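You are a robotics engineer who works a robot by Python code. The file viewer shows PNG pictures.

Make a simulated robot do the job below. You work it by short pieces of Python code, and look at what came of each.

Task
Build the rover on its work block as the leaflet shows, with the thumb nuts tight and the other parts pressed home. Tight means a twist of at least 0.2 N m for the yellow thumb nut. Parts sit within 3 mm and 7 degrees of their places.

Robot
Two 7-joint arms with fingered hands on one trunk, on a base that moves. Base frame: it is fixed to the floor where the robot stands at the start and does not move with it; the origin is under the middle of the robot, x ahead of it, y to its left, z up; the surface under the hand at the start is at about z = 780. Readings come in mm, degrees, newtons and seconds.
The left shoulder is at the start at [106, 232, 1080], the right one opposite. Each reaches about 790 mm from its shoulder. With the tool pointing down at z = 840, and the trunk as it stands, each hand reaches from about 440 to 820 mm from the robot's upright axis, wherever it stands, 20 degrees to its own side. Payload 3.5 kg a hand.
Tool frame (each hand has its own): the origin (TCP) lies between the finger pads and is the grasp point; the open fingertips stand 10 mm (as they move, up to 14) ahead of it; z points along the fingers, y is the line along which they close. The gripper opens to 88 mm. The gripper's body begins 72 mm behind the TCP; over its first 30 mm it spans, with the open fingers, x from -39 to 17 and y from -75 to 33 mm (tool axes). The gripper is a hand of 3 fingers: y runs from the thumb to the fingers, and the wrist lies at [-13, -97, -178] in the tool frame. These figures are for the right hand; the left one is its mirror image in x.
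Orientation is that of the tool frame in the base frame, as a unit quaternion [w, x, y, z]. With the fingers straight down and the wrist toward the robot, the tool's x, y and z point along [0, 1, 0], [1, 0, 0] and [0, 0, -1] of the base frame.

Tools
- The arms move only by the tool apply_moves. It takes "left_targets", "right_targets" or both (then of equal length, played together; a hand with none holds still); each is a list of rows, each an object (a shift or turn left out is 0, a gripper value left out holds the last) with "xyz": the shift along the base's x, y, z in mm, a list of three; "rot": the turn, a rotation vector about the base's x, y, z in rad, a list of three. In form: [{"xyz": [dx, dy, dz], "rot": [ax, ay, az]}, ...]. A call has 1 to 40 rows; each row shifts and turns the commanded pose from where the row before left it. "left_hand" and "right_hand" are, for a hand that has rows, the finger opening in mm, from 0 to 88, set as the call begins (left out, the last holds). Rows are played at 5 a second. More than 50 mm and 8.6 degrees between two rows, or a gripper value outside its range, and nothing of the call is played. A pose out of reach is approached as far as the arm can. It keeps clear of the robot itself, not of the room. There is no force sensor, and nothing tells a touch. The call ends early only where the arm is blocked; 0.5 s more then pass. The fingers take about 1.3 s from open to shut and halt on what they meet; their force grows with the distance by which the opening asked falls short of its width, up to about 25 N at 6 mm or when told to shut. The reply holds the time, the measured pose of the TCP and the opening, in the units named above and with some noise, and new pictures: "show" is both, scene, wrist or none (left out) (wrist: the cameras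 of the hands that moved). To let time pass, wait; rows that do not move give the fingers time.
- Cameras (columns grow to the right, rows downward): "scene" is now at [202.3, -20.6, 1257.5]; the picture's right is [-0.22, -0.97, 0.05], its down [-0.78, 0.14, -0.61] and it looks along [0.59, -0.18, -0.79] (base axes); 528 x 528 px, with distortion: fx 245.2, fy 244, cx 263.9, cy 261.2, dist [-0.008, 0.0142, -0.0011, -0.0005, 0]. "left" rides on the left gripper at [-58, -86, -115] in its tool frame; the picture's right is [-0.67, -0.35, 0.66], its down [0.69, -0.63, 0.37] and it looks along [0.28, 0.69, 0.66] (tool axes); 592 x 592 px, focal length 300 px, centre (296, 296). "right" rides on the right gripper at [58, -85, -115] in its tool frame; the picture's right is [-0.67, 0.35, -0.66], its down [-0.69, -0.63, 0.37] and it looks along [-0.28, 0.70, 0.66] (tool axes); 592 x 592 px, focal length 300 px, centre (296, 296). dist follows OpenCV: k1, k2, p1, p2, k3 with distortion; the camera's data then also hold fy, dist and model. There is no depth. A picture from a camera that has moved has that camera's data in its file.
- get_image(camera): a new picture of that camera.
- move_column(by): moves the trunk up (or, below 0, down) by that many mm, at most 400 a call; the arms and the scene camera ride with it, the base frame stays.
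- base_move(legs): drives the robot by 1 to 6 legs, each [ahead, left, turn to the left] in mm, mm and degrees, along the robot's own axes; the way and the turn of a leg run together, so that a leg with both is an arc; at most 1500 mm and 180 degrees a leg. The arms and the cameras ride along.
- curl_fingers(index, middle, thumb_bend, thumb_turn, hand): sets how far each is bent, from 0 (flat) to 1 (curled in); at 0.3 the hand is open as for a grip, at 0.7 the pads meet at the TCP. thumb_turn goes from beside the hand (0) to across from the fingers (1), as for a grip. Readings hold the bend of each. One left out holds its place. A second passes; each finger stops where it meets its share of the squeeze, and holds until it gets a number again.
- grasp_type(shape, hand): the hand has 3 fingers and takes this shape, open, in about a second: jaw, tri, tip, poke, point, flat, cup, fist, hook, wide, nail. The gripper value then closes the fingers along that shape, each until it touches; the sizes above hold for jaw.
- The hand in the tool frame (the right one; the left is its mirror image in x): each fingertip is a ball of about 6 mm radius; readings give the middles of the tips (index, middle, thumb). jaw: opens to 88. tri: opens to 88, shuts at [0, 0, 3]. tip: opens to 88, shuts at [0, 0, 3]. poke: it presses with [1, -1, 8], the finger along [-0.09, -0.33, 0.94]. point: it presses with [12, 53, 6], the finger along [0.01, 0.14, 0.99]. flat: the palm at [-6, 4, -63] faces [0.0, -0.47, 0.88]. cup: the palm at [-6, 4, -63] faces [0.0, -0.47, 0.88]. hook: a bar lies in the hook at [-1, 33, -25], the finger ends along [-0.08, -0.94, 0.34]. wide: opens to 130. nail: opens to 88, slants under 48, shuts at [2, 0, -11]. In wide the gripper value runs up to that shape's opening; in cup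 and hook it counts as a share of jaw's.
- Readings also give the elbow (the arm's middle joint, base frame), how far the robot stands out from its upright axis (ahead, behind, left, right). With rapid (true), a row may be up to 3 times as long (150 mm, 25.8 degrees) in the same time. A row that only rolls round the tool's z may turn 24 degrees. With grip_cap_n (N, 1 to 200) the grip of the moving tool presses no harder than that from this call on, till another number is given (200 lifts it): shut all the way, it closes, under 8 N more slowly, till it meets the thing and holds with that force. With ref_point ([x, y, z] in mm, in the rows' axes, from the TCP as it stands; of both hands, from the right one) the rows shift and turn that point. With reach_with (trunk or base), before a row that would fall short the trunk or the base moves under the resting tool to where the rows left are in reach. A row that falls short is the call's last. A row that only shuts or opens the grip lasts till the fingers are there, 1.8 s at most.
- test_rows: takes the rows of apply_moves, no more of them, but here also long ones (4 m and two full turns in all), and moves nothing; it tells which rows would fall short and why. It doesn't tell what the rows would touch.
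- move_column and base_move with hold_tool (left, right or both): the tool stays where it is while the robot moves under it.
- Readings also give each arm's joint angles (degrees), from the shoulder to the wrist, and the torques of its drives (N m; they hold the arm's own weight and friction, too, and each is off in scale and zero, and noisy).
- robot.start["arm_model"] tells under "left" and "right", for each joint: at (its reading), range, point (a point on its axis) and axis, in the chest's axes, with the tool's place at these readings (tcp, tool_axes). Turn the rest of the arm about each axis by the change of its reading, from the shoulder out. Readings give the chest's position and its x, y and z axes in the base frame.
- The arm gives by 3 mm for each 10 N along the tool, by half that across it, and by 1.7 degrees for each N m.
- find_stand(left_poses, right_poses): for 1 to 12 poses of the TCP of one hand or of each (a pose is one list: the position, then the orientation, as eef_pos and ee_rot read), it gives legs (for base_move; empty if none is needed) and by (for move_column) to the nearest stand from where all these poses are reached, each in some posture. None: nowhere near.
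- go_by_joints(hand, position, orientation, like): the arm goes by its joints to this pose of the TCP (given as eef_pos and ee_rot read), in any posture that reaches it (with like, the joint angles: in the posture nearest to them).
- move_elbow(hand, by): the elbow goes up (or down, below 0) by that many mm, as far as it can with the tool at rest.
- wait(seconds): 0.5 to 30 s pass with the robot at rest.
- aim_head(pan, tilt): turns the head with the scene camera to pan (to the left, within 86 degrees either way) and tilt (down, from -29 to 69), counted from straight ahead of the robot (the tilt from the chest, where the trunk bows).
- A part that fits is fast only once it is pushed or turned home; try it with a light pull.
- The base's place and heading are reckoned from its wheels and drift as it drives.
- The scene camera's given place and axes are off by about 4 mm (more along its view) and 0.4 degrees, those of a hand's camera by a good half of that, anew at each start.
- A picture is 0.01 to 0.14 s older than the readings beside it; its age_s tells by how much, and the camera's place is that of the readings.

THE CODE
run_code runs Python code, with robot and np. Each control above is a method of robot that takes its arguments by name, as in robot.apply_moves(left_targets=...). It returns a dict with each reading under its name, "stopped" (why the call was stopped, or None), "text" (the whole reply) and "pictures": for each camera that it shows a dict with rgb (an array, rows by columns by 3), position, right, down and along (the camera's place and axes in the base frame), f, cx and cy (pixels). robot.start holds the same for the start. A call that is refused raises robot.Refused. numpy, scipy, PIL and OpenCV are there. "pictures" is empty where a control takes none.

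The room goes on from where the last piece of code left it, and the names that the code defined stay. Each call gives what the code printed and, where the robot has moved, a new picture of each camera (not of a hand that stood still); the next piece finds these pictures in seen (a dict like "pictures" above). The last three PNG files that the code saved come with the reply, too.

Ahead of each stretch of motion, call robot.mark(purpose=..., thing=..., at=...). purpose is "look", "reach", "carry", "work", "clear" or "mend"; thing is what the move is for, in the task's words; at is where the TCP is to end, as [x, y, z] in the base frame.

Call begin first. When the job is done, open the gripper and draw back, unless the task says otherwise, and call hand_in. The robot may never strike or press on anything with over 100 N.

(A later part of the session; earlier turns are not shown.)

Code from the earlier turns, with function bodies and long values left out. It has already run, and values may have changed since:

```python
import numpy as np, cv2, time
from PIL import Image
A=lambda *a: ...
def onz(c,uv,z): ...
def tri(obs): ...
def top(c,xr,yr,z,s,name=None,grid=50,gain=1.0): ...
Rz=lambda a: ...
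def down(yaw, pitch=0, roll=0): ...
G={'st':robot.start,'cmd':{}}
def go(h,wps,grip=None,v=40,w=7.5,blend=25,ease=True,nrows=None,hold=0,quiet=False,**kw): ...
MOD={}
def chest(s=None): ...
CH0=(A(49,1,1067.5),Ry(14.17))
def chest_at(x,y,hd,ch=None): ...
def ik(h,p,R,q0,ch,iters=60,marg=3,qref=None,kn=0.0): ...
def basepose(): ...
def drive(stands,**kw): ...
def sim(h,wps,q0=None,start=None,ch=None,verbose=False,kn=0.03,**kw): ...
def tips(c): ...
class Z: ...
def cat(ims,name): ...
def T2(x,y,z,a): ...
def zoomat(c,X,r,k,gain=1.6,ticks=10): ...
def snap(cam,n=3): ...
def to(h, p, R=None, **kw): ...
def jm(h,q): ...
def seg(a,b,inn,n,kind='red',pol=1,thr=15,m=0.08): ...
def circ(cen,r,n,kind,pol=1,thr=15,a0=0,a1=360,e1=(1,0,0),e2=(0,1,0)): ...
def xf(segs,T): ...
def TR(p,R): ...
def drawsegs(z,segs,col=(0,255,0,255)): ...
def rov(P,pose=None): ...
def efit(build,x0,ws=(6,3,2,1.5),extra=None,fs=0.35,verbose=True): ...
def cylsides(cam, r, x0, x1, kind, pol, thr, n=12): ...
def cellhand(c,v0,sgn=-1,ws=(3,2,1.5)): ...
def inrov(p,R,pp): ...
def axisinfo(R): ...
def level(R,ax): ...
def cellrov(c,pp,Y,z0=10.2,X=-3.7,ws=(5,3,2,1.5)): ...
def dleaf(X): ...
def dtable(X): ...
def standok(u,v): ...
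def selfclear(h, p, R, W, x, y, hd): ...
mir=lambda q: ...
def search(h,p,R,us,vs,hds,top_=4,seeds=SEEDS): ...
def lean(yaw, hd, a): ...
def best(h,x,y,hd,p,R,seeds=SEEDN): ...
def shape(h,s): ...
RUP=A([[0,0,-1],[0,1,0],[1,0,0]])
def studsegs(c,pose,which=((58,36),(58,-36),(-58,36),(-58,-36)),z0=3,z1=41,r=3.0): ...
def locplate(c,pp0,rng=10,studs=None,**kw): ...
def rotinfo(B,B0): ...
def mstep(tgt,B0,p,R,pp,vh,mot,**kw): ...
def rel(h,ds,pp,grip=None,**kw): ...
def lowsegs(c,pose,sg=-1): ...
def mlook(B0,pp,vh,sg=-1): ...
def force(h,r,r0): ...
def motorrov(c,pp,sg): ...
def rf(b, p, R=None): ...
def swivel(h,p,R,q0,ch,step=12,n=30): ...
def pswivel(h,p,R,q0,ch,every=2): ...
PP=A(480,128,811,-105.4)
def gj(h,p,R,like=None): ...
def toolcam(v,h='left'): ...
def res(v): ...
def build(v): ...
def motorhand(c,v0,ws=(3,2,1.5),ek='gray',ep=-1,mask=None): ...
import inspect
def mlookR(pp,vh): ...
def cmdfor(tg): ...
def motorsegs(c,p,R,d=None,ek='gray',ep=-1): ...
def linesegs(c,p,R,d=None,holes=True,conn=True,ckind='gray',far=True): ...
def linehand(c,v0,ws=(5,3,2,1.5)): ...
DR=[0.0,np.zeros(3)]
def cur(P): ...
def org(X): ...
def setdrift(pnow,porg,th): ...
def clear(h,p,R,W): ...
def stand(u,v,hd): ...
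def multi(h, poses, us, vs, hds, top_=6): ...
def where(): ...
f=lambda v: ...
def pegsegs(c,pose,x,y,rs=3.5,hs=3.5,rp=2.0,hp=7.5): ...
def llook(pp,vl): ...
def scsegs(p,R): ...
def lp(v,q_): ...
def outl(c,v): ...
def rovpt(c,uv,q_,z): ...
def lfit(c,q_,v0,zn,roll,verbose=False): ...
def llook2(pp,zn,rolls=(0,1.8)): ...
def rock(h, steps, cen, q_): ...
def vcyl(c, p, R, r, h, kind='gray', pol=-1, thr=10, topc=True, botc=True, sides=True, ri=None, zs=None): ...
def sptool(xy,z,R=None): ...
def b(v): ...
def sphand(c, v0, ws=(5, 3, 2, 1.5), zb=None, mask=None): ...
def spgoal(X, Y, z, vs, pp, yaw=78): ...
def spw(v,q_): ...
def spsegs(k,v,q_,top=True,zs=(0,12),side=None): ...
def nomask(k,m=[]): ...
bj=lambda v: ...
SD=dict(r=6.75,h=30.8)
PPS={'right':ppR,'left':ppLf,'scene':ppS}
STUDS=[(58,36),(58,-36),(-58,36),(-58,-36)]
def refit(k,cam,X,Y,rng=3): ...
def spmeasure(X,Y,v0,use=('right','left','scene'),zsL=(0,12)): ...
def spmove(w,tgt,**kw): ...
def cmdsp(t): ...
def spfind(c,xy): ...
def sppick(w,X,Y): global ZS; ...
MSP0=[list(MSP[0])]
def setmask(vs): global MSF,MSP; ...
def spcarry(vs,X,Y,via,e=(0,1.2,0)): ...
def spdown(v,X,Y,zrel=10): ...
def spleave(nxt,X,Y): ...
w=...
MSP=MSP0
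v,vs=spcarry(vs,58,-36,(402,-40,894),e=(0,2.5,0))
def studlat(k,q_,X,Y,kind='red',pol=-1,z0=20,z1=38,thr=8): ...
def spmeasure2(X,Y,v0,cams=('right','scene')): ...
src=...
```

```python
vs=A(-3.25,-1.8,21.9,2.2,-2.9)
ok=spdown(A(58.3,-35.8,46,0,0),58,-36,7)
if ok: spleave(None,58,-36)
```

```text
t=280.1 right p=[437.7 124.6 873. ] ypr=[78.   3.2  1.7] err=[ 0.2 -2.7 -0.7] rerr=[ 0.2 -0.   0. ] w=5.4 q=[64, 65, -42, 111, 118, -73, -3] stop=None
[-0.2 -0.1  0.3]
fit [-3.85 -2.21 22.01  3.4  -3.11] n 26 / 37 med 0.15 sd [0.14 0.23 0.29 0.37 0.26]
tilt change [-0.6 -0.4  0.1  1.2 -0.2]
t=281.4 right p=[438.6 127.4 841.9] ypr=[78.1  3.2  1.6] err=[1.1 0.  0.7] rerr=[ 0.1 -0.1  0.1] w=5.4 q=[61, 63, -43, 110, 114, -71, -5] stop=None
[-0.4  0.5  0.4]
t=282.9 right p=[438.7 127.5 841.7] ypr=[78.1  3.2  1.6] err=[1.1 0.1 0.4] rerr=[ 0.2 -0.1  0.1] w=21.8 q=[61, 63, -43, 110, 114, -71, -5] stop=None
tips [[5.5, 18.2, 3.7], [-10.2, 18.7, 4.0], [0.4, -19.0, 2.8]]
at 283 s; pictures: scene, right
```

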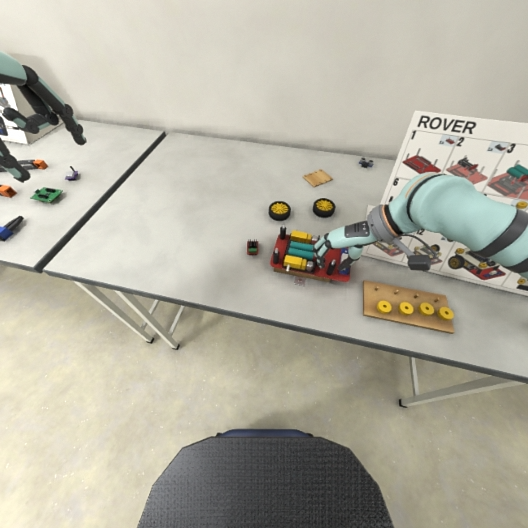

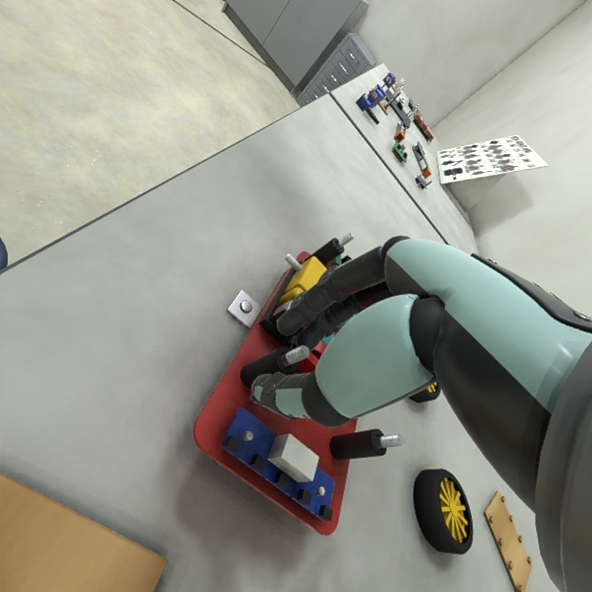

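```python
ppNow=A(488,172,812,-102.1);setdrift(ppNow,PP,ppNow[3]-PP[3]);th=DR[0]
pD=cur((780,-358,778))
print('pick');_=multi('right',[(pD,down(-12+th)),(pD+A(0,0,110),down(-12+th))],range(-660,-420,30),range(-420,-260,30),(30,45,60,75),6)
print('place');_=multi('right',[(rov((0,0,22),ppNow),down(164.6+th)),(rov((0,0,80),ppNow),down(164.6+th))],(-930,-980,-1030),range(100,1300,100),(-15,0,15,30,45,60),8)
```

```text
drift 3.3 [16.2 16.6  0. ]
pick
(40, (-660, -390, 75), [(42, 43, 330, [68, 60, -51, 44, 71, -95, 118]), (49, 51, 342, [77, 68, -53, 51, 82, -109, 121])])
(40, (-660, -360, 75), [(47, 43, 342, [62, 67, -50, 58, 76, -99, 125]), (45, 51, 351, [73, 76, -53, 64, 88, -112, 127])])
(40, (-660, -330, 60), [(45, 43, 301, [76, 46, -54, 47, 68, -100, 121]), (47, 51, 317, [86, 54, -58, 54, 82, -113, 125])])
(40, (-660, -330, 75), [(41, 43, 351, [57, 74, -50, 69, 79, -100, 131]), (40, 51, 356, [68, 82, -52, 74, 92, -113, 132])])
(40, (-660, -300, 60), [(44, 43, 317, [71, 53, -54, 61, 72, -105, 128]), (41, 51, 330, [83, 61, -60, 67, 88, -116, 131])])
(40, (-630, -390, 75), [(46, 43, 331, [68, 61, -52, 51, 74, -100, 126]), (44, 51, 342, [78, 69, -55, 58, 86, -114, 128])])
place
(18, (-930, 100, 60), [(30, 79, 296, [72, 42, -19, 44, 134, -134, -44]), (18, 91, 310, [78, 48, -29, 46, 146, -135, -39])])
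(14, (-930, 200, 45), [(23, 46, 285, [74, 39, -35, 61, 141, -126, -42]), (14, 58, 298, [80, 43, -40, 62, 150, -127, -37])])
(11, (-930, 200, 60), [(19, 13, 334, [53, 62, -24, 81, 145, -118, -41]), (11, 26, 344, [59, 67, -27, 82, 153, -121, -35])])
(11, (-930, 300, 30), [(19, 39, 272, [77, 35, -47, 70, 145, -122, -44]), (11, 52, 282, [84, 38, -47, 71, 153, -125, -38])])
(11, (-980, 200, 45), [(22, 84, 284, [77, 38, -32, 46, 142, -134, -48]), (11, 108, 295, [83, 42, -39, 48, 153, -136, -42])])
(10, (-930, 300, 45), [(17, 12, 298, [66, 62, -47, 90, 147, -106, -48]), (10, 14, 311, [66, 60, -35, 91, 154, -120, -33])])
(8, (-930, 400, 15), [(16, 50, 237, [80, 29, -51, 75, 148, -125, -44]), (8, 62, 251, [86, 31, -51, 77, 156, -128, -38])])
(8, (-930, 400, 30), [(17, 9, 240, [66, 52, -43, 95, 147, -117, -41]), (8, 22, 254, [73, 55, -44, 97, 156, -120, -35])])
at 283 s; pictures: none, as the robot has not moved
```

```python
print(CH0,chest(),[k for k in G['st'].keys()])
print(robot.start.get('text','')[:1500])
print(MOD['right']['rg'])
CH00=(CH0[0].copy(),CH0[1].copy())
for dz in (80,150):
    CH0=(CH00[0]+A(0,0,dz),CH00[1]);print(dz)
    _=multi('right',[(rov((0,0,22),ppNow),down(164.6+th)),(rov((0,0,80),ppNow),down(164.6+th))],(-930,-980),range(100,700,100),(0,15,30,45,60),4)
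CH0=CH00
```

```text
(array([  49. ,    1. , 1067.5]), array([[ 0.97,  0.  ,  0.24],
       [ 0.  ,  1.  ,  0.  ],
       [-0.24,  0.  ,  0.97]])) (array([ -10.8,  244.9, 1068.1]), array([[ 0.97, -0.03,  0.24],
       [ 0.03,  1.  ,  0.01],
       [-0.24, -0.  ,  0.97]])) ['stopped', 'text', 't', 'left_eef_pos', 'left_ee_rot', 'left_gripper_width', 'left_shape', 'left_bend', 'left_fingertips', 'left_joint angles', 'left_joint torques', 'left_elbow', 'right_eef_pos', 'right_ee_rot', 'right_gripper_width', 'right_shape', 'right_bend', 'right_fingertips', 'right_joint angles', 'right_joint torques', 'right_elbow', "right joints allow a turn about the tool's z of", 'trunk travel left (down, up)', 'robot x, y, heading', 'stands out', 'chest position', 'chest axes', 'head pan, tilt', 'pictures']
t: 0.0
left_eef_pos: [452.1, 118.8, 1057.1]
left_ee_rot: [0.0, 0.706, 0.708, 0.0]
left_gripper_width: 87.7
left_shape: jaw
left_bend: [0.3, 0.3, 0.3, 0.97]
left_fingertips: [[-5.0, 48.8, 2.3], [9.1, 49.3, 2.9], [0.0, -49.9, 0.3]]
left_joint angles: [114.0, 68.8, -61.6, 128.3, 121.9, -116.2, 124.0]
left_joint torques: [10.85, 2.39, 4.25, -2.75, -0.33, -0.1, 0.14]
left_elbow: [322.0, 412.2, 1190.6]
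right_eef_pos: [423.5, -362.1, 1058.0]
right_ee_rot: [0.0, 0.708, 0.706, 0.001]
right_gripper_width: 87.4
right_shape: jaw
right_bend: [0.3, 0.3, 0.3, 0.97]
right_fingertips: [[4.8, 48.7, 1.8], [-9.3, 50.3, 2.8], [0.0, -50.3, 0.6]]
right_joint angles: [68.3, 127.5, -35.7, 127.1, 125.6, -69.6, 54.4]
right_joint torques: [3.51, 4.35, 4.53, -3.6, -0.2, 0.24, -0.02]
right_elbow: [66.3, -497.2, 1214.0]
trunk travel left (down, up): [-150.0, 305.0]
robot x, y, heading: [-2.5, -1.3, 0.1]
stands out: [517.0, 234.0, 477.0, 574.0]
chest position: [46.5, -0.4, 1067.3]
chest axes: [[0.9696, 0.0002, -0.2448], [0.0, 1.0, 0.0007], [0.2448, -0.0007, 0.9696]]
head pan, tilt: [-13.1, 38.6]
[[ -66.  170.]
 [ -23.  147.]
 [-147.  147.]
 [   2.  144.]
 [-164.  164.]
 [-164.  164.]
 [-172.  172.]]
80
(27, (-930, 200, 45), [(32, 81, 271, [69, 34, -37, 53, 132, -117, -56]), (27, 88, 280, [71, 36, -33, 59, 137, -126, -44])])
(23, (-930, 300, 30), [(30, 75, 253, [71, 29, -45, 63, 134, -118, -54]), (23, 80, 268, [75, 33, -45, 68, 141, -122, -45])])
(22, (-930, 200, 60), [(28, 50, 322, [49, 57, -28, 75, 136, -110, -53]), (22, 53, 329, [51, 59, -22, 80, 142, -119, -42])])
(21, (-930, 300, 45), [(29, 38, 298, [54, 51, -36, 85, 135, -111, -50]), (21, 43, 311, [58, 55, -35, 89, 143, -115, -42])])
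150
(34, (-930, 200, 45), [(38, 84, 244, [68, 27, -35, 40, 122, -112, -70]), (34, 108, 261, [69, 33, -37, 52, 130, -116, -58])])
(32, (-930, 300, 30), [(40, 84, 228, [67, 23, -44, 52, 124, -113, -66]), (32, 108, 245, [70, 28, -45, 62, 132, -117, -56])])
(30, (-930, 300, 45), [(37, 75, 287, [49, 45, -36, 76, 127, -108, -59]), (30, 76, 303, [53, 50, -36, 84, 134, -110, -51])])
(29, (-930, 200, 60), [(36, 83, 301, [46, 50, -27, 66, 128, -107, -62]), (29, 88, 316, [48, 56, -27, 74, 135, -110, -54])])
at 283 s; pictures: none, as the robot has not moved
```

```python
pc,Rc=G['cmd']['right'];b=basepose();pk,Rk=rf(b,(480,-290,1090),down(-25))
wps=[(pc+A(0,0,50),None),((430,50,985),down(45)),(pk,Rk)]
sim('right',wps)
robot.mark(purpose='clear',thing='spacer',at=[float(x) for x in pk])
go('right',wps,v=42,w=8,blend=14)
cS=snap('scene',4);Z(cS,(255,210,375,300),8,1.1,20).save('a.png')
robot.mark(purpose='reach',thing='deck',at=[float(x) for x in pD])
s1=stand(-1020,-260,30);s2=stand(-665,-375,72)
print(s1,s2)
r=drive([s1,s2]);where()
```

```text
sim right rows 17 ok True clear leaf/wall/table [130. 480. 124.] jointmargin 18 q [ 110.   91.  -62.  121.  126. -122.  120.] elbow [ 190. -235. 1185.]
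t=287.0 right p=[ 432.9  -31.1 1087.8] ypr=[-23.    0.3   0.1] err=[-0.1 -1.  -2.2] rerr=[-0.  -0.3  0.2] w=21.8 q=[106, 91, -56, 121, 126, -124, 121] stop=None
(-204.1402516162326, -583.5665743936125, np.float64(33.30000000000001)) (119.51695677428633, -769.2975934961205, np.float64(75.30000000000001))
base [ 105.5 -774.5   73.6] t 293.6 stop None out [526.0, 241.0, 568.0, 552.0]
table-frame stand [-678. -383.] 70.3
at 294 s; pictures: scene, right, left, a.png
```

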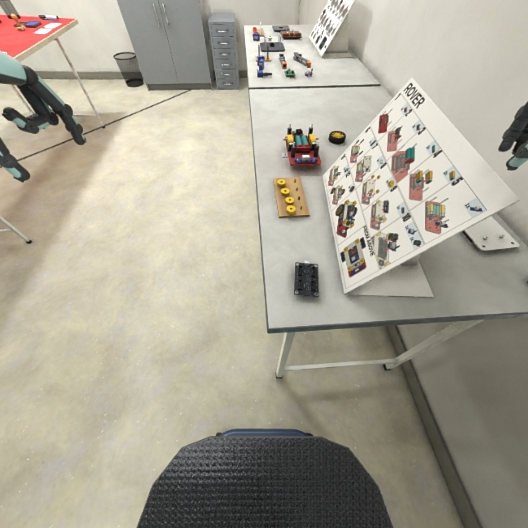

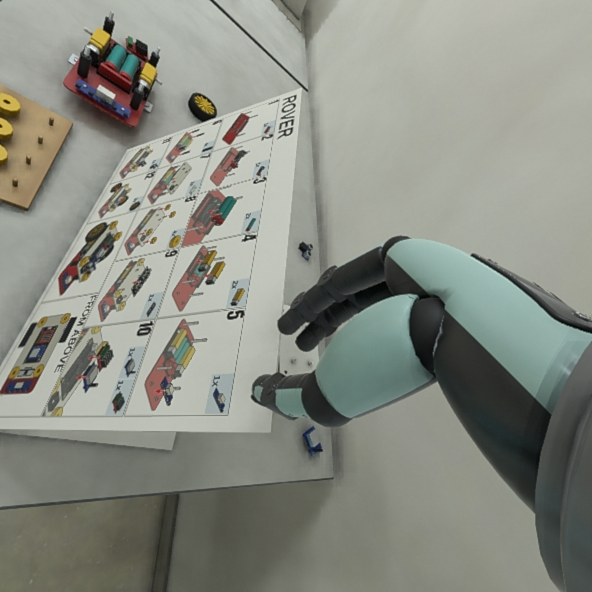

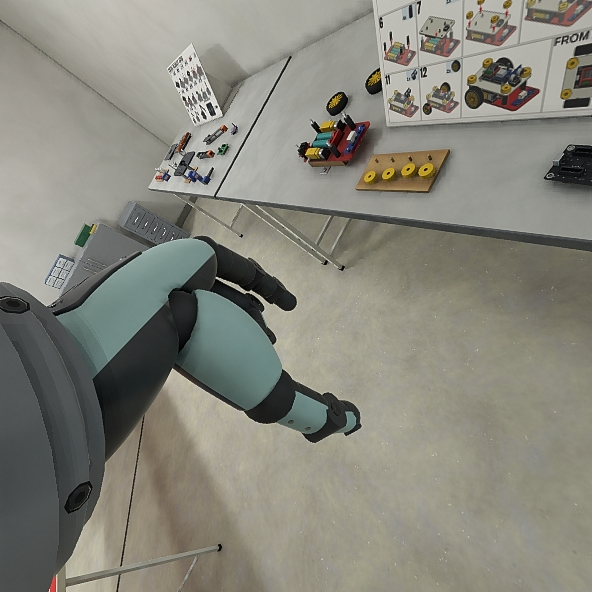

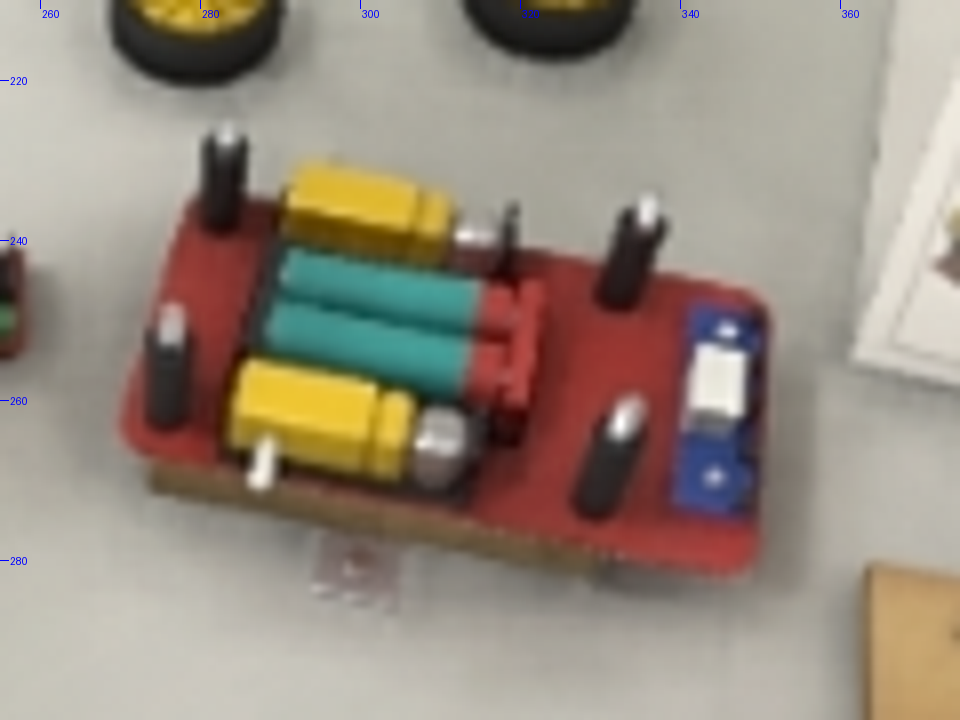

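```python
cr=snap('right',8);cs=snap('scene',4);CR_leaf=cr
c1_=onz(cr,A(333,478),780);c2_=onz(cr,A(2,506),780);print(c1_,c2_,np.degrees(np.arctan2(*(c1_-c2_)[1::-1])),onz(cs,A(268,328),780))
print('expected corner',cur((798,-603,780)))
print('easel top corners',onz(cr,A(271,432),1035),onz(cr,A(302,90),1035),'expected',cur((502,-480,1035)),cur((658,-82,1035)))
print('rover',onz(cr,A(113,86),811))
Z(cr,(0,200,260,430),5,1.0,50).save('a.png')
```

```text
[ 860.38 -545.14  780.  ] [ 431.72 -453.23  780.  ] -12.102294981219881 [ 221.78 -409.78  780.  ]
expected corner [ 847.55 -539.48  780.  ]
easel top corners [ 547.47 -428.04 1035.  ] [ 679.63   -9.82 1035.  ] expected [ 544.96 -433.73 1035.  ] [ 677.79  -27.41 1035.  ]
rover [496.05 111.52 811.  ]
at 294 s; pictures: a.png
```

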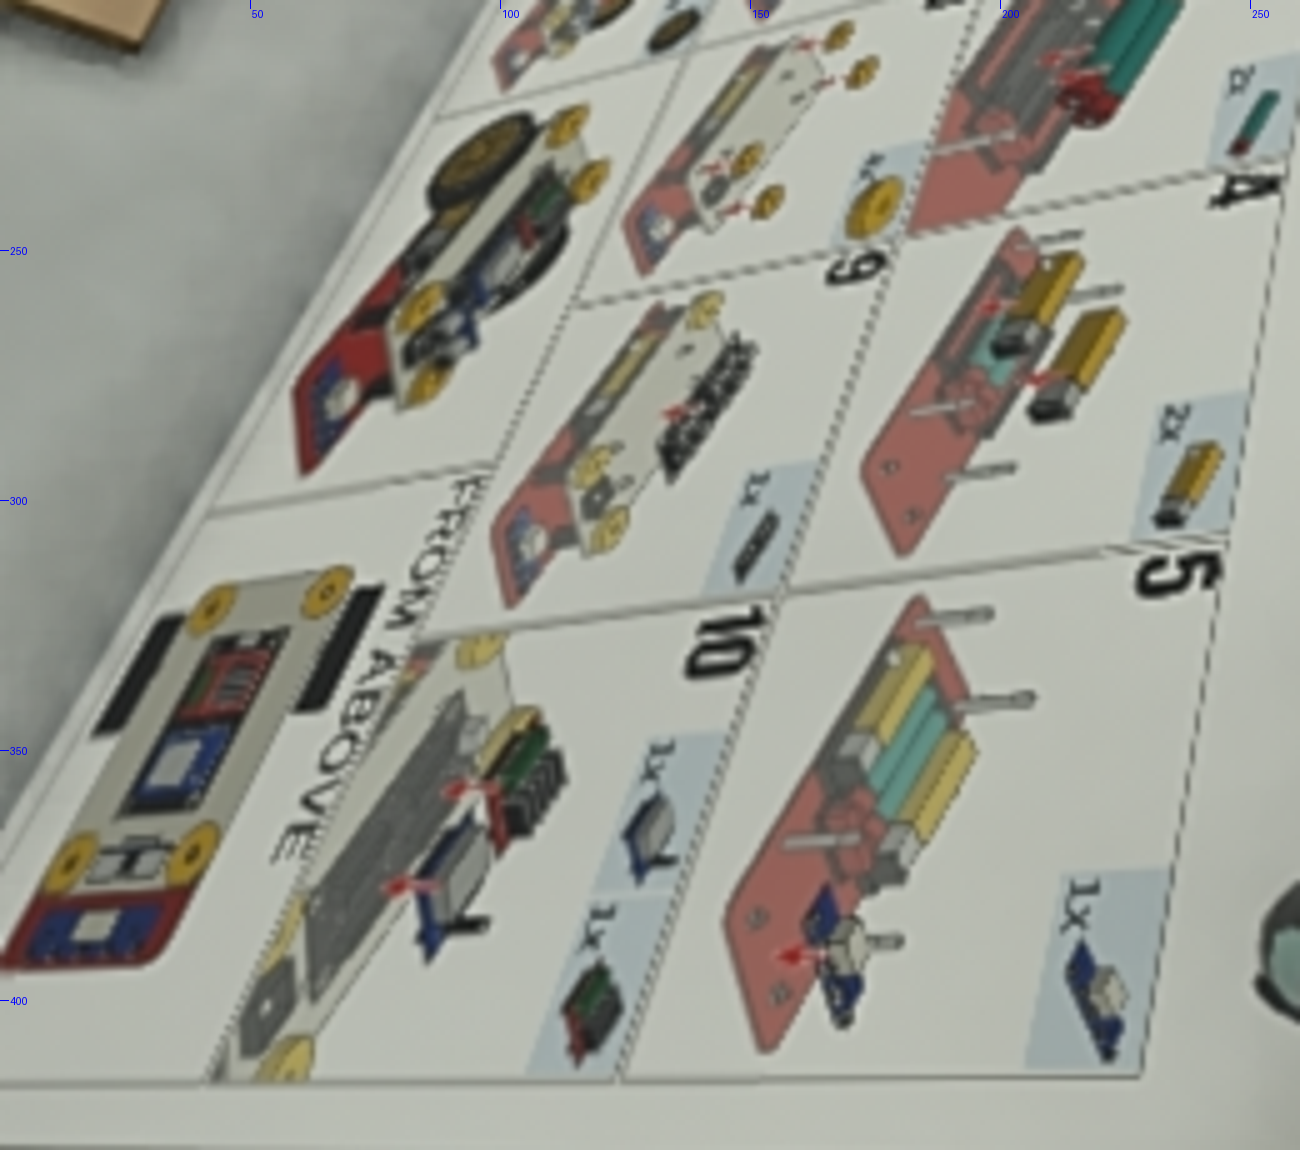

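```python
setdrift((857,-543,0),(798,-603,0),3.1);th=DR[0];where()
pD=cur((780,-358,778));print(pD,G['cmd']['right'][0])
RD_=down(-12+th)
wps=[((720,-400,1085),down(15)),((800,-335,1010),RD_),(pD+A(-5,-5,95),RD_)]
q=sim('right',wps,verbose=True)
sim('right',[(pD,RD_)],q0=q,start=wps[-1],verbose=True)
```

```text
drift 3.1 [27.6 16.   0. ]
table-frame stand [-686. -384.] 70.5
[ 825.78 -299.33  778.  ] [ 520.03 -391.4  1089.94]
[ 537. -392. 1090.] [46.  0. -0.] True [ 107.   92.  -59.  119.  125. -124.  120.] [ 57. 146. 355.] [ 639. -691. 1178.]
[ 567. -393. 1089.] [41.  0. -0.] True [ 106.   94.  -61.  116.  123. -123.  120.] [ 49. 142. 354.] [ 641. -702. 1178.]
[ 604. -395. 1088.] [35.  0. -0.] True [ 106.   95.  -62.  112.  121. -124.  119.] [ 58. 139. 353.] [ 642. -710. 1176.]
[ 642. -397. 1087.] [28.  0. -0.] True [ 105.   96.  -64.  107.  119. -124.  119.] [ 65. 137. 352.] [ 643. -714. 1175.]
[ 679. -398. 1086.] [22.  0. -0.] True [ 104.   96.  -65.  101.  117. -124.  119.] [ 82. 137. 351.] [ 644. -714. 1173.]
[ 715. -397. 1082.] [15.  0. -0.] True [ 103.   95.  -67.   94.  114. -124.  119.] [105. 138. 347.] [ 644. -707. 1170.]
[ 742. -382. 1065.] [ 9. -0.  0.] True [ 102.   91.  -69.   86.  110. -123.  121.] [116. 117. 330.] [ 643. -686. 1164.]
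[ 765. -363. 1043.] [ 2. -0.  0.] True [ 101.   85.  -71.   77.  107. -122.  123.] [120.  97. 308.] [ 639. -657. 1155.]
[ 788. -344. 1020.] [-5. -0.  0.] True [ 100.   79.  -72.   65.  103. -120.  124.] [111.  78. 285.] [ 630. -623. 1144.]
[ 803. -331.  991.] [-9. -0.  0.] True [  97.   74.  -73.   57.   99. -116.  122.] [ 98.  67. 256.] [ 623. -601. 1129.]
[ 808. -323.  955.] [-9. -0.  0.] True [  94.   71.  -72.   54.   95. -110.  121.] [ 81.  63. 220.] [ 621. -592. 1112.]
[ 814. -315.  918.] [-9. -0.  0.] True [  90.   68.  -72.   50.   92. -105.  119.] [ 63.  59. 183.] [ 617. -582. 1093.]
[ 818. -308.  889.] [-9. -0.  0.] True [  88.   65.  -71.   45.   88. -100.  116.] [ 52.  56. 154.] [ 611. -571. 1077.]
[ 821. -304.  873.] [-9. -0.  0.] True [ 86.  62. -70.  42.  86. -98. 114.] [ 47.  54. 138.] [ 606. -564. 1067.]
sim right rows 14 ok True clear leaf/wall/table [ 47.  54. 138.] jointmargin 25 q [ 86.  62. -70.  42.  86. -98. 114.] elbow [ 606. -564. 1067.]
[ 822. -304.  858.] [-9. -0.  0.] True [ 85.  61. -69.  40.  85. -96. 114.] [ 46.  54. 123.] [ 604. -561. 1058.]
[ 823. -302.  826.] [-9. -0.  0.] True [ 82.  58. -69.  36.  82. -91. 112.] [43. 53. 90.] [ 596. -553. 1041.]
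[ 825. -300.  793.] [-9. -0.  0.] True [ 80.  53. -68.  28.  79. -85. 108.] [31. 51. 58.] [ 582. -540. 1022.]
[ 826. -299.  778.] [-9. -0.  0.] True [ 80.  50. -67.  22.  76. -82. 105.] [24. 51. 43.] [ 570. -530. 1013.]
sim right rows 4 ok True clear leaf/wall/table [24. 51. 43.] jointmargin 20 q [ 80.  50. -67.  22.  76. -82. 105.] elbow [ 570. -530. 1013.]
at 294 s; pictures: none, as the robot has not moved
```

```python
out=[]
for u in (-680,-650,-620,-590):
    for v_ in (-390,-360,-330,-300):
        if not standok(u,v_): continue
        for hd in (60,70):
            s=stand(u,v_,hd);ch=chest_at(*s)
            q0=A([86,62,-70,42,86,-98,114]);res=[]
            for p in (pD+A(0,0,95),pD):
                q0,ok,W=ik('right',p,RD_,q0,ch,iters=40,kn=0.03);res.append((ok,clear('right',p,RD_,W).round(),round(jm('right',q0)),q0.round().astype(int).tolist()))
            print((u,v_,hd),res[1],res[0][1:3])
```

```text
(-680, -390, 60) (np.False_, array([-48.,  51.,  43.]), 3, [94, 19, -62, 5, 63, -66, 86]) (array([ -3.,  51., 138.]), 3)
(-680, -390, 70) (np.True_, array([17., 51., 43.]), 15, [82, 46, -69, 17, 78, -80, 103]) (array([ 44.,  51., 138.]), 32)
(-680, -360, 60) (np.False_, array([ 8., 51., 43.]), 6, [88, 31, -69, 8, 73, -78, 99]) (array([ 37.,  51., 138.]), 25)
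(-680, -360, 70) (np.True_, array([54., 51., 43.]), 44, [76, 61, -70, 46, 80, -89, 119]) (array([ 60.,  51., 138.]), 51)
(-680, -330, 60) (np.True_, array([53., 51., 43.]), 39, [82, 48, -71, 41, 77, -90, 118]) (array([ 60.,  51., 138.]), 47)
(-680, -330, 70) (np.True_, array([66., 51., 43.]), 46, [72, 68, -69, 60, 82, -92, 126]) (array([ 60.,  51., 138.]), 46)
(-680, -300, 60) (np.True_, array([66., 51., 43.]), 47, [79, 56, -71, 57, 79, -94, 125]) (array([ 60.,  51., 138.]), 45)
(-680, -300, 70) (np.True_, array([74., 51., 43.]), 41, [69, 75, -68, 70, 82, -93, 131]) (array([ 60.,  51., 138.]), 42)
(-650, -390, 60) (np.False_, array([28., 51., 43.]), 27, [86, 35, -63, 29, 65, -89, 113]) (array([-19.,  51., 138.]), 3)
(-650, -390, 70) (np.True_, array([52., 51., 43.]), 34, [80, 52, -70, 36, 79, -89, 117]) (array([ 60.,  51., 138.]), 43)
(-650, -360, 60) (np.True_, array([46., 51., 43.]), 25, [86, 38, -71, 27, 76, -88, 114]) (array([ 58.,  51., 138.]), 37)
(-650, -360, 70) (np.True_, array([68., 51., 43.]), 46, [76, 62, -70, 54, 82, -94, 126]) (array([ 60.,  51., 138.]), 44)
(-650, -330, 60) (np.True_, array([67., 51., 43.]), 46, [82, 49, -71, 50, 79, -96, 126]) (array([ 60.,  51., 138.]), 44)
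(-650, -330, 70) (np.True_, array([78., 51., 43.]), 39, [72, 68, -69, 66, 83, -97, 133]) (array([ 60.,  51., 138.]), 39)
(-650, -300, 60) (np.True_, array([79., 51., 43.]), 40, [79, 57, -71, 63, 81, -99, 132]) (array([ 60.,  51., 138.]), 38)
(-650, -300, 70) (np.True_, array([83., 51., 43.]), 35, [69, 74, -68, 76, 84, -98, 137]) (array([ 60.,  51., 138.]), 35)
(-620, -390, 60) (np.False_, array([55., 51., 43.]), 29, [86, 36, -68, 31, 72, -93, 120]) (array([ 39.,  51., 138.]), 13)
(-620, -390, 70) (np.True_, array([66., 51., 43.]), 42, [80, 54, -70, 44, 81, -95, 125]) (array([ 60.,  51., 138.]), 44)
(-620, -360, 60) (np.True_, array([63., 51., 43.]), 36, [85, 40, -72, 38, 78, -95, 123]) (array([ 60.,  51., 138.]), 45)
(-620, -360, 70) (np.True_, array([80., 51., 43.]), 39, [76, 62, -70, 60, 83, -99, 133]) (array([ 60.,  51., 138.]), 37)
(-620, -330, 60) (np.True_, array([79., 51., 43.]), 39, [82, 49, -72, 56, 81, -100, 133]) (array([ 60.,  51., 138.]), 37)
(-620, -330, 70) (np.True_, array([83., 51., 43.]), 33, [73, 68, -69, 71, 84, -101, 139]) (array([ 60.,  51., 138.]), 32)
(-620, -300, 60) (np.True_, array([83., 51., 43.]), 33, [80, 56, -72, 68, 83, -104, 139]) (array([ 60.,  51., 138.]), 31)
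(-620, -300, 70) (np.True_, array([83., 51., 43.]), 28, [70, 74, -69, 81, 85, -102, 144]) (array([ 60.,  51., 138.]), 28)
(-590, -390, 60) (np.False_, array([45., 51., 43.]), 12, [90, 26, -73, 14, 76, -88, 113]) (array([ 60.,  51., 138.]), 29)
(-590, -390, 70) (np.True_, array([79., 51., 43.]), 40, [80, 54, -71, 51, 83, -100, 132]) (array([ 60.,  51., 138.]), 37)
(-590, -360, 60) (np.True_, array([76., 51., 43.]), 41, [85, 41, -72, 45, 80, -100, 131]) (array([ 60.,  51., 138.]), 38)
(-590, -360, 70) (np.True_, array([83., 51., 43.]), 32, [77, 61, -71, 64, 85, -103, 140]) (array([ 60.,  51., 138.]), 30)
(-590, -330, 60) (np.True_, array([83., 51., 43.]), 33, [82, 49, -73, 60, 83, -105, 139]) (array([ 60.,  51., 138.]), 30)
(-590, -330, 70) (np.True_, array([83., 51., 43.]), 27, [74, 67, -71, 75, 87, -105, 145]) (array([ 60.,  51., 138.]), 25)
(-590, -300, 60) (np.True_, array([83., 51., 43.]), 27, [80, 55, -74, 72, 85, -108, 145]) (array([ 60.,  51., 138.]), 25)
(-590, -300, 70) (np.True_, array([83., 51., 43.]), 22, [72, 73, -71, 85, 88, -106, 150]) (array([ 60.,  51., 138.]), 21)
at 294 s; pictures: none, as the robot has not moved
```

```python
robot.mark(purpose='reach',thing='deck',at=[826,-299,778])
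drive([stand(-662,-335,70.5)]);where()
shape('right','wide')
wps=[((720,-385,1090),down(15)),((795,-335,1015),RD_),(pD+A(-5,-5,90),RD_)]
q=sim('right',wps)
```

```text
base [ 142.  -732.9   73.8] t 295.2 stop None out [527.0, 247.0, 566.0, 555.0]
table-frame stand [-659. -336.] 70.7
wide [[4.8, 69.0, -11.0], [-10.1, 67.6, -8.7], [-1.3, -69.2, -11.4]] 128.1 [0.15, 0.17, 0.0, 1.0]
sim right rows 14 ok True clear leaf/wall/table [ 52.  54. 133.] jointmargin 24 q [  85.   76.  -77.   71.   94. -103.  132.] elbow [ 677. -582. 1091.]
at 296 s; pictures: scene, right, left
```

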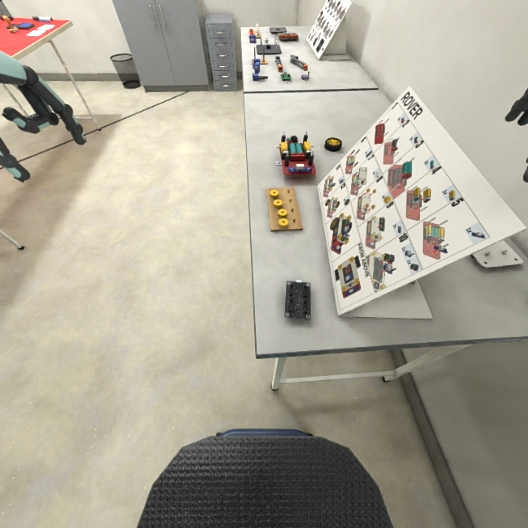

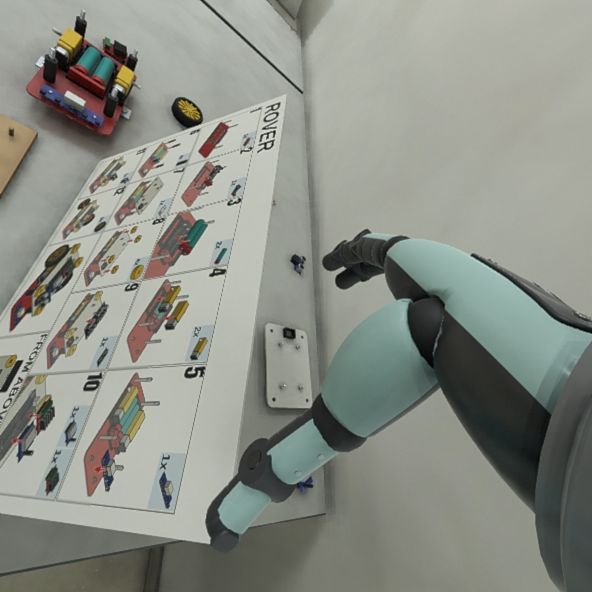

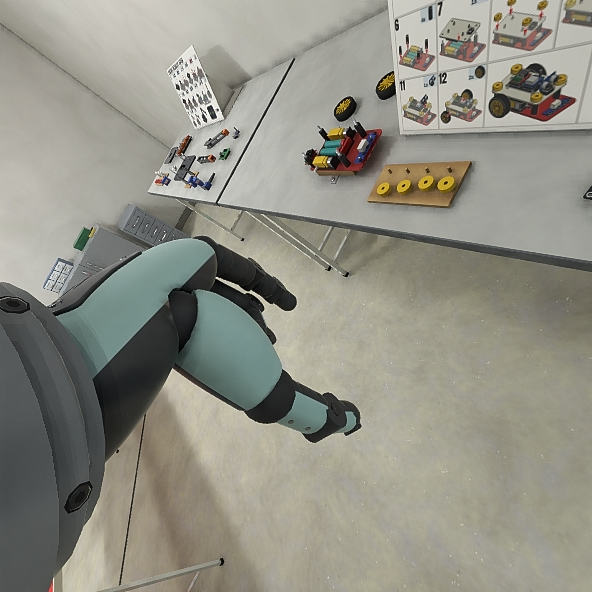

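```python
cr=snap('right',8);CD0=cr
Z(cr,(255,310,335,420),10,1.0,10).save('a.png')
top(cr,(740,900),(-400,-200),790,5,'b.png',grid=20)
print(onz(cr,A(326,514),780),onz(cr,A(313,250),780))
```

```text
[ 864.54 -546.34  780.  ] [978.61 -25.35 780.  ]
at 296 s; pictures: a.png, b.png
```

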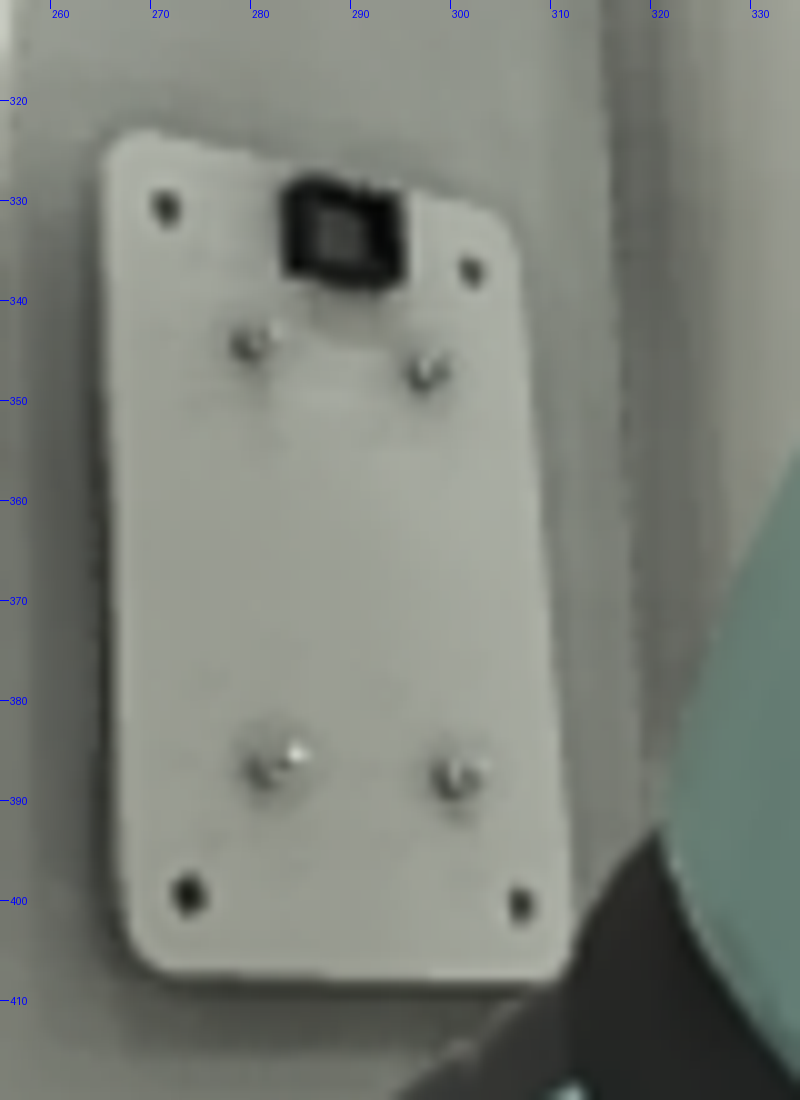

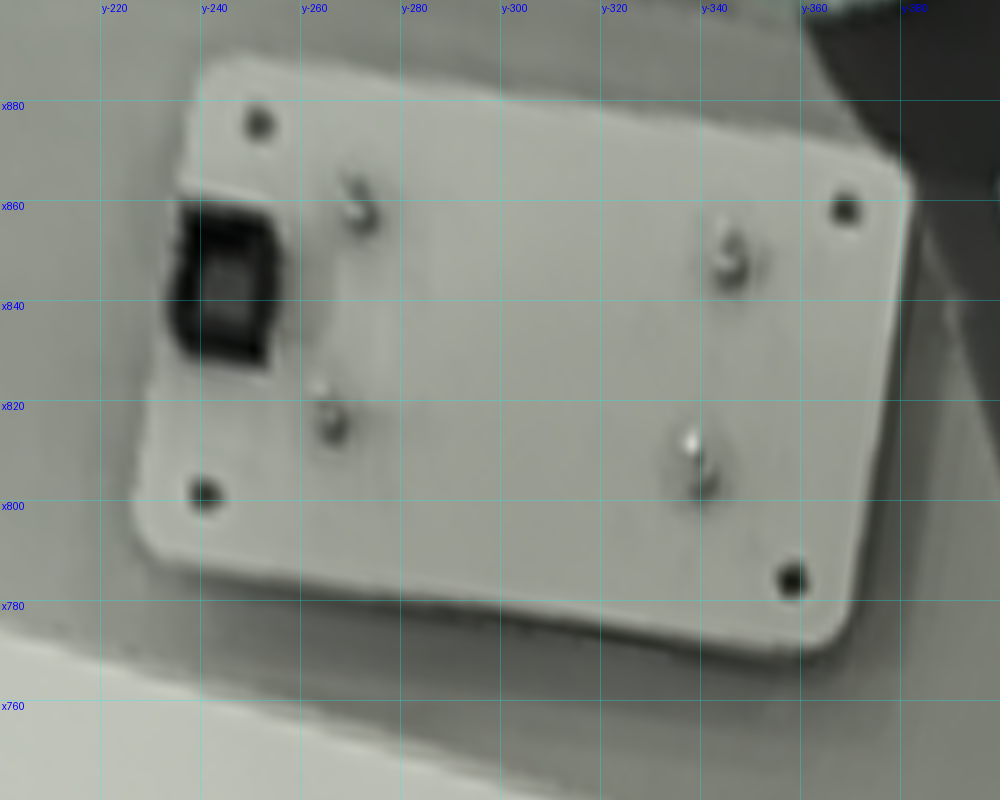

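```python
setdrift((862,-545,0),(798,-603,0),2.9)
RD_=down(-8.2)
wps=[((720,-385,1090),down(15)),((795,-335,1015),RD_),(A(820,-307,870),RD_)]
go('right',wps,grip=115,v=35)
c=snap('right',8);CD1=c;print(G['st']['right_fingertips'])
Image.fromarray(c['rgb'].astype(np.uint8)).resize((1184,1184),Image.LANCZOS).save('a.png')
```

```text
drift 2.9 [34.5 16.9  0. ]
t=300.0 right p=[ 821.8 -306.8  868.4] ypr=[-8.3  0.1 -0. ] err=[ 1.8  0.2 -1.6] rerr=[-0.  -0.1 -0.1] w=115.4 q=[81, 78, -70, 73, 92, -106, 132] stop=None
[[4.9, 62.6, -7.6], [-9.0, 63.7, -6.0], [-0.4, -63.5, -6.5]]
at 300 s; pictures: scene, right, a.png
```

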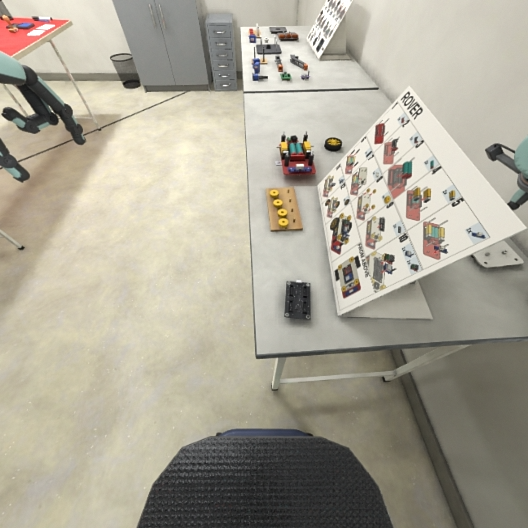

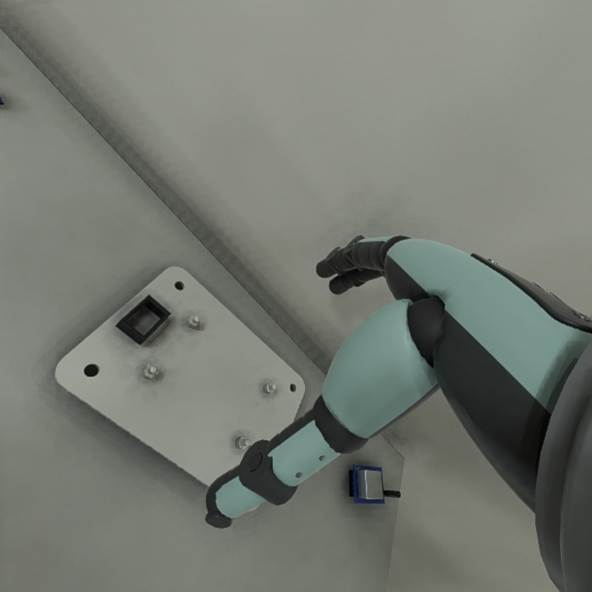

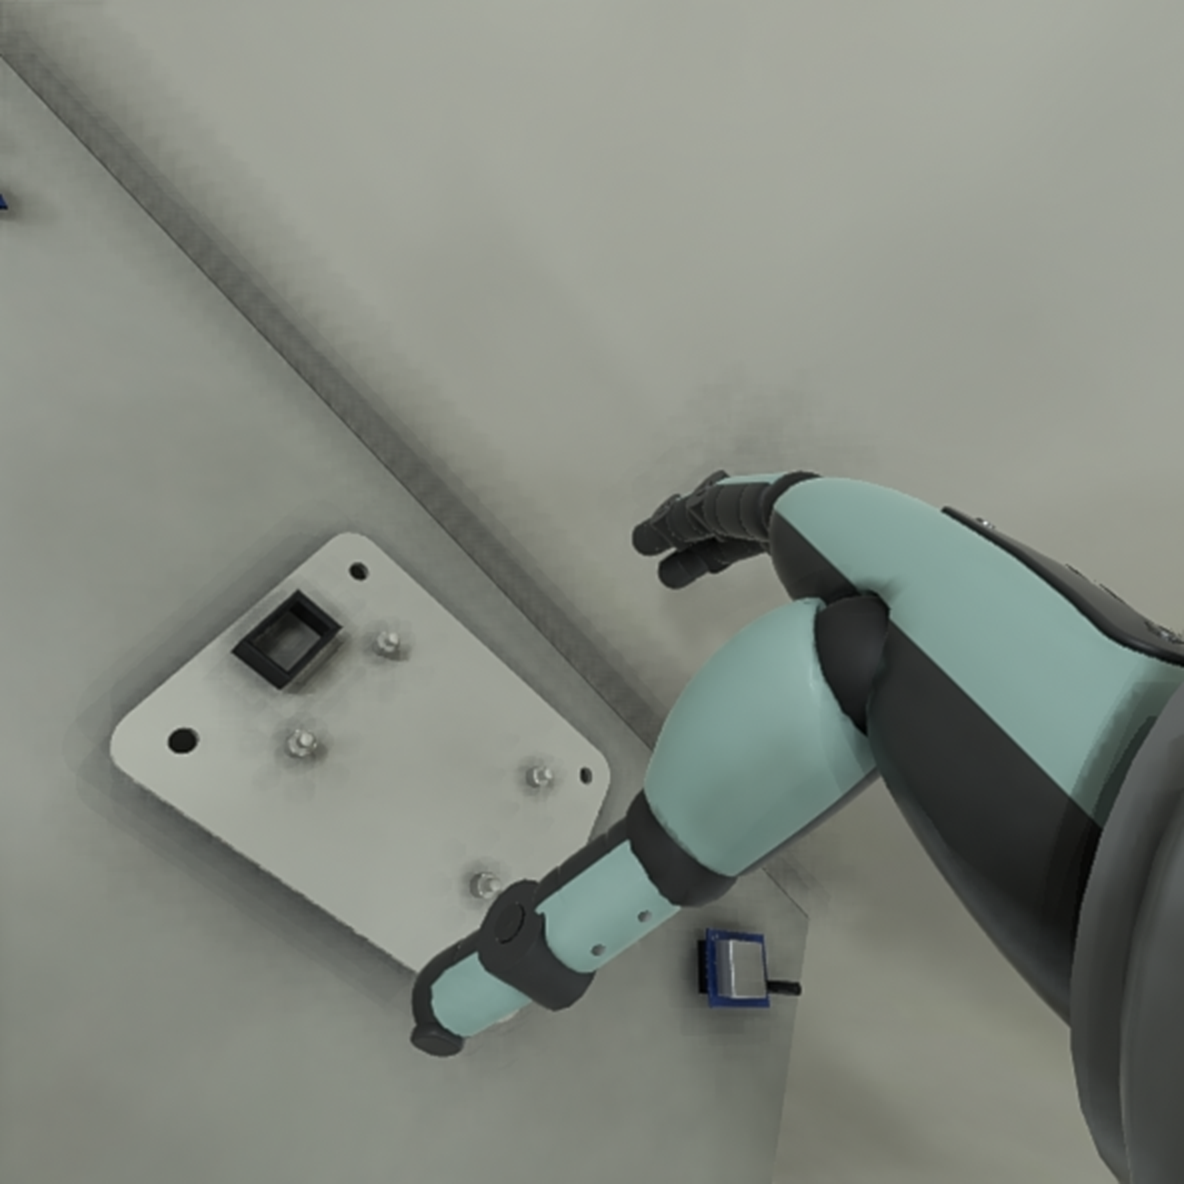

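```python
H0=[(271.6,330.8),(302.1,337.1),(307,400.5)];H1=[(91.3,370.5),(179.5,285.7),(293,387.7)]
Hs=[]
for a,b_ in zip(H0,H1):
    X,e=tri([(CD0,a),(CD1,b_)]);Hs.append(X);print(X,e)
print(np.linalg.norm(Hs[0]-Hs[1]),np.linalg.norm(Hs[1]-Hs[2]))
print('corner',tri([(CD0,(326,514)),(CD1,(404,458))]))
DD=dict(x0=-70,x1=70,w=49,hr=3.3,t=3)
def decksegs(c,p,R,d=None,holes=STUDS,pol=1,kind='gray',outline=True):
    d=d or DD;cam=R.T@(c['position']-p);S=[];x0,x1,w=d['x0'],d['x1'],d['w']
    if outline: S=[seg((x1,-w+10,0),(x1,-18,0),(-1,0,0),6,kind,pol,8),seg((x1,18,0),(x1,w-10,0),(-1,0,0),6,kind,pol,8),seg((x0,-w+10,0),(x0,w-10,0),(1,0,0),12,kind,pol,8),seg((x0+10,w,0),(x1-10,w,0),(0,-1,0),18,kind,pol,8),seg((x0+10,-w,0),(x1-10,-w,0),(0,1,0),18,kind,pol,8)]
    for x,y in holes: S.append(circ((x,y,0),d['hr'],12,'gray',-1,10))
    return xf(S,TR(p,R))
MW=[[(592,270),(400,232),(350,232),(312,265),(328,297),(360,292),(345,325),(318,385),(312,400),(262,436),(240,440),(236,462),(204,485),(203,528),(232,532),(296,505),(368,452),(440,400),(592,592)]]
CD1['mask']=MW
def b(v):
    d=dict(DD);d.update(x0=v[4],x1=v[5],w=v[6],hr=v[7]);return [(CD1,decksegs(CD1,A(v[:3]),Rz(v[3]),d))]
cen=(Hs[0]+Hs[2])/2
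s=72/np.linalg.norm(Hs[0]-Hs[1]);cen2=CD1['position']+(cen-CD1['position'])*s
v=efit(b,np.r_[cen2,81.8,-70,70,49,3.3],ws=(5,3,2,1.5))
z=Z(CD1,(40,250,330,520),3.8,1.2,20);drawsegs(z,b(v)[0][1]);z.save('a.png');DK=v.copy()
```

```text
[ 793.61 -244.55  799.15] [0.4, 1.6]
[ 861.73 -255.36  802.82] [0.1, 0.4]
[ 849.42 -368.85  797.51] [0.4, 1.0]
69.07529157182022 114.28271281109033
corner (array([ 861.84, -545.23,  781.59]), [0.5, 0.8])
fit [ 822.5  -307.97  794.76   81.7   -69.5    71.58   49.01    3.18] n 82 / 108 med 0.08 sd [0.09 0.05 0.19 0.04 0.25 0.08 0.06 0.04]
at 300 s; pictures: a.png
```

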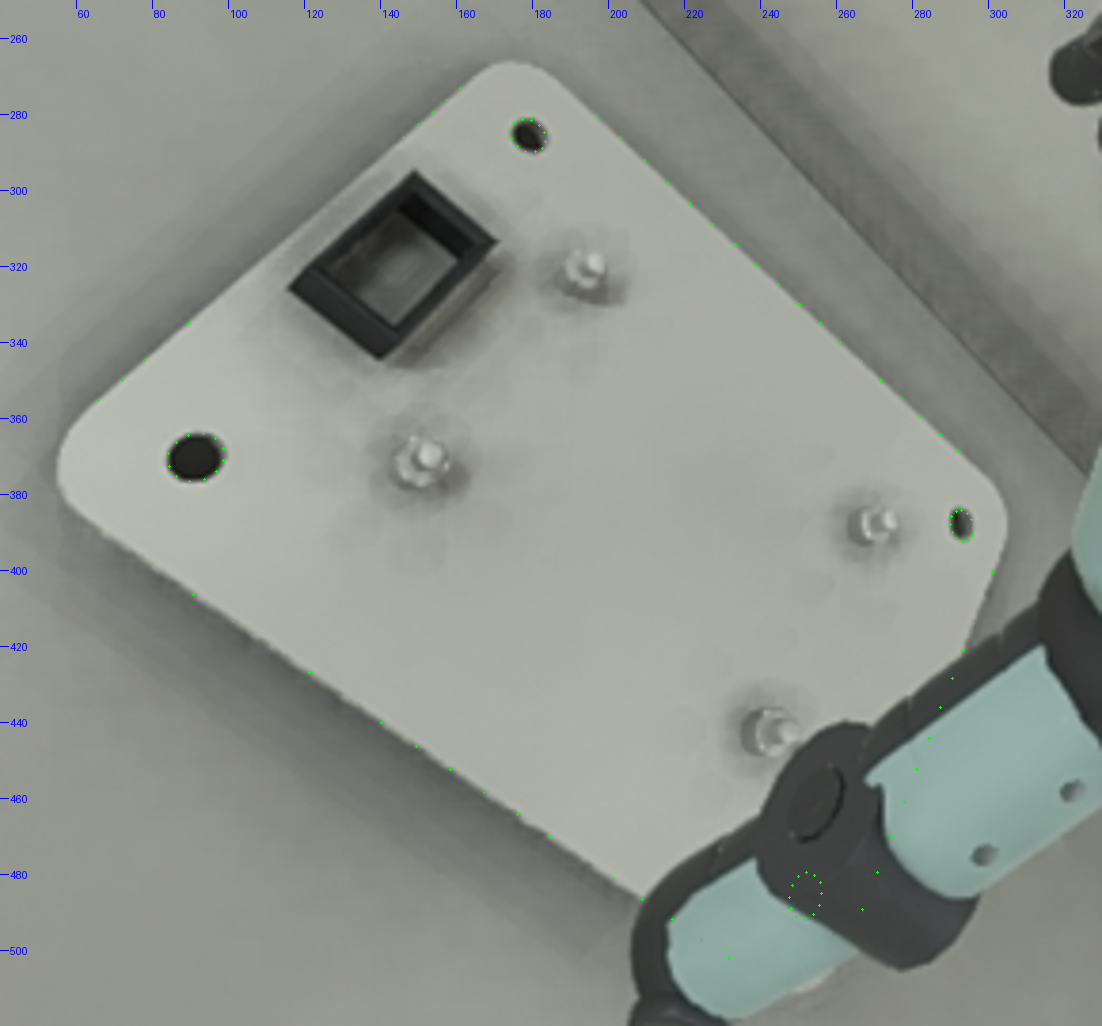

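```python
DD.update(x0=DK[4],x1=DK[5],w=DK[6],hr=DK[7])
Rg=down(DK[3]-90)
to('right',A(DK[0],DK[1],815)+Rz(DK[3])@A(1.5,0,0),Rg,v=22)
c=snap('right',6);c['mask']=MW;CD2=c;print(G['st']['right_fingertips'])
v=efit(lambda v:[(c,decksegs(c,A(v[:3]),Rz(v[3])))],DK[:4],ws=(5,3,2,1.5))
print([ (Rz(-v[3])@(t-v[:3])).round(1) for t in tips(c)])
z=Z(c,(40,150,420,540),2.8,1.2,20);drawsegs(z,decksegs(c,A(v[:3]),Rz(v[3])));z.save('a.png');DK2=v.copy()
```

```text
t=301.2 right p=[ 821.5 -305.   817.3] ypr=[-8.3  0.1  0. ] err=[0.5 1.7 0.7] rerr=[-0.  -0.2 -0.1] w=115.4 q=[76, 74, -71, 71, 88, -99, 132] stop=None
[[4.9, 62.6, -7.6], [-9.0, 63.7, -6.0], [-0.4, -63.5, -6.5]]
fit [ 822.07 -306.56  793.86   81.64] n 71 / 108 med 0.11 sd [0.05 0.03 0.08 0.04]
[array([  6.5, -61.8,  31.2]), array([ -7.4, -62.9,  29.6]), array([ 1. , 64.3, 29.9])]
at 301 s; pictures: scene, right, a.png
```

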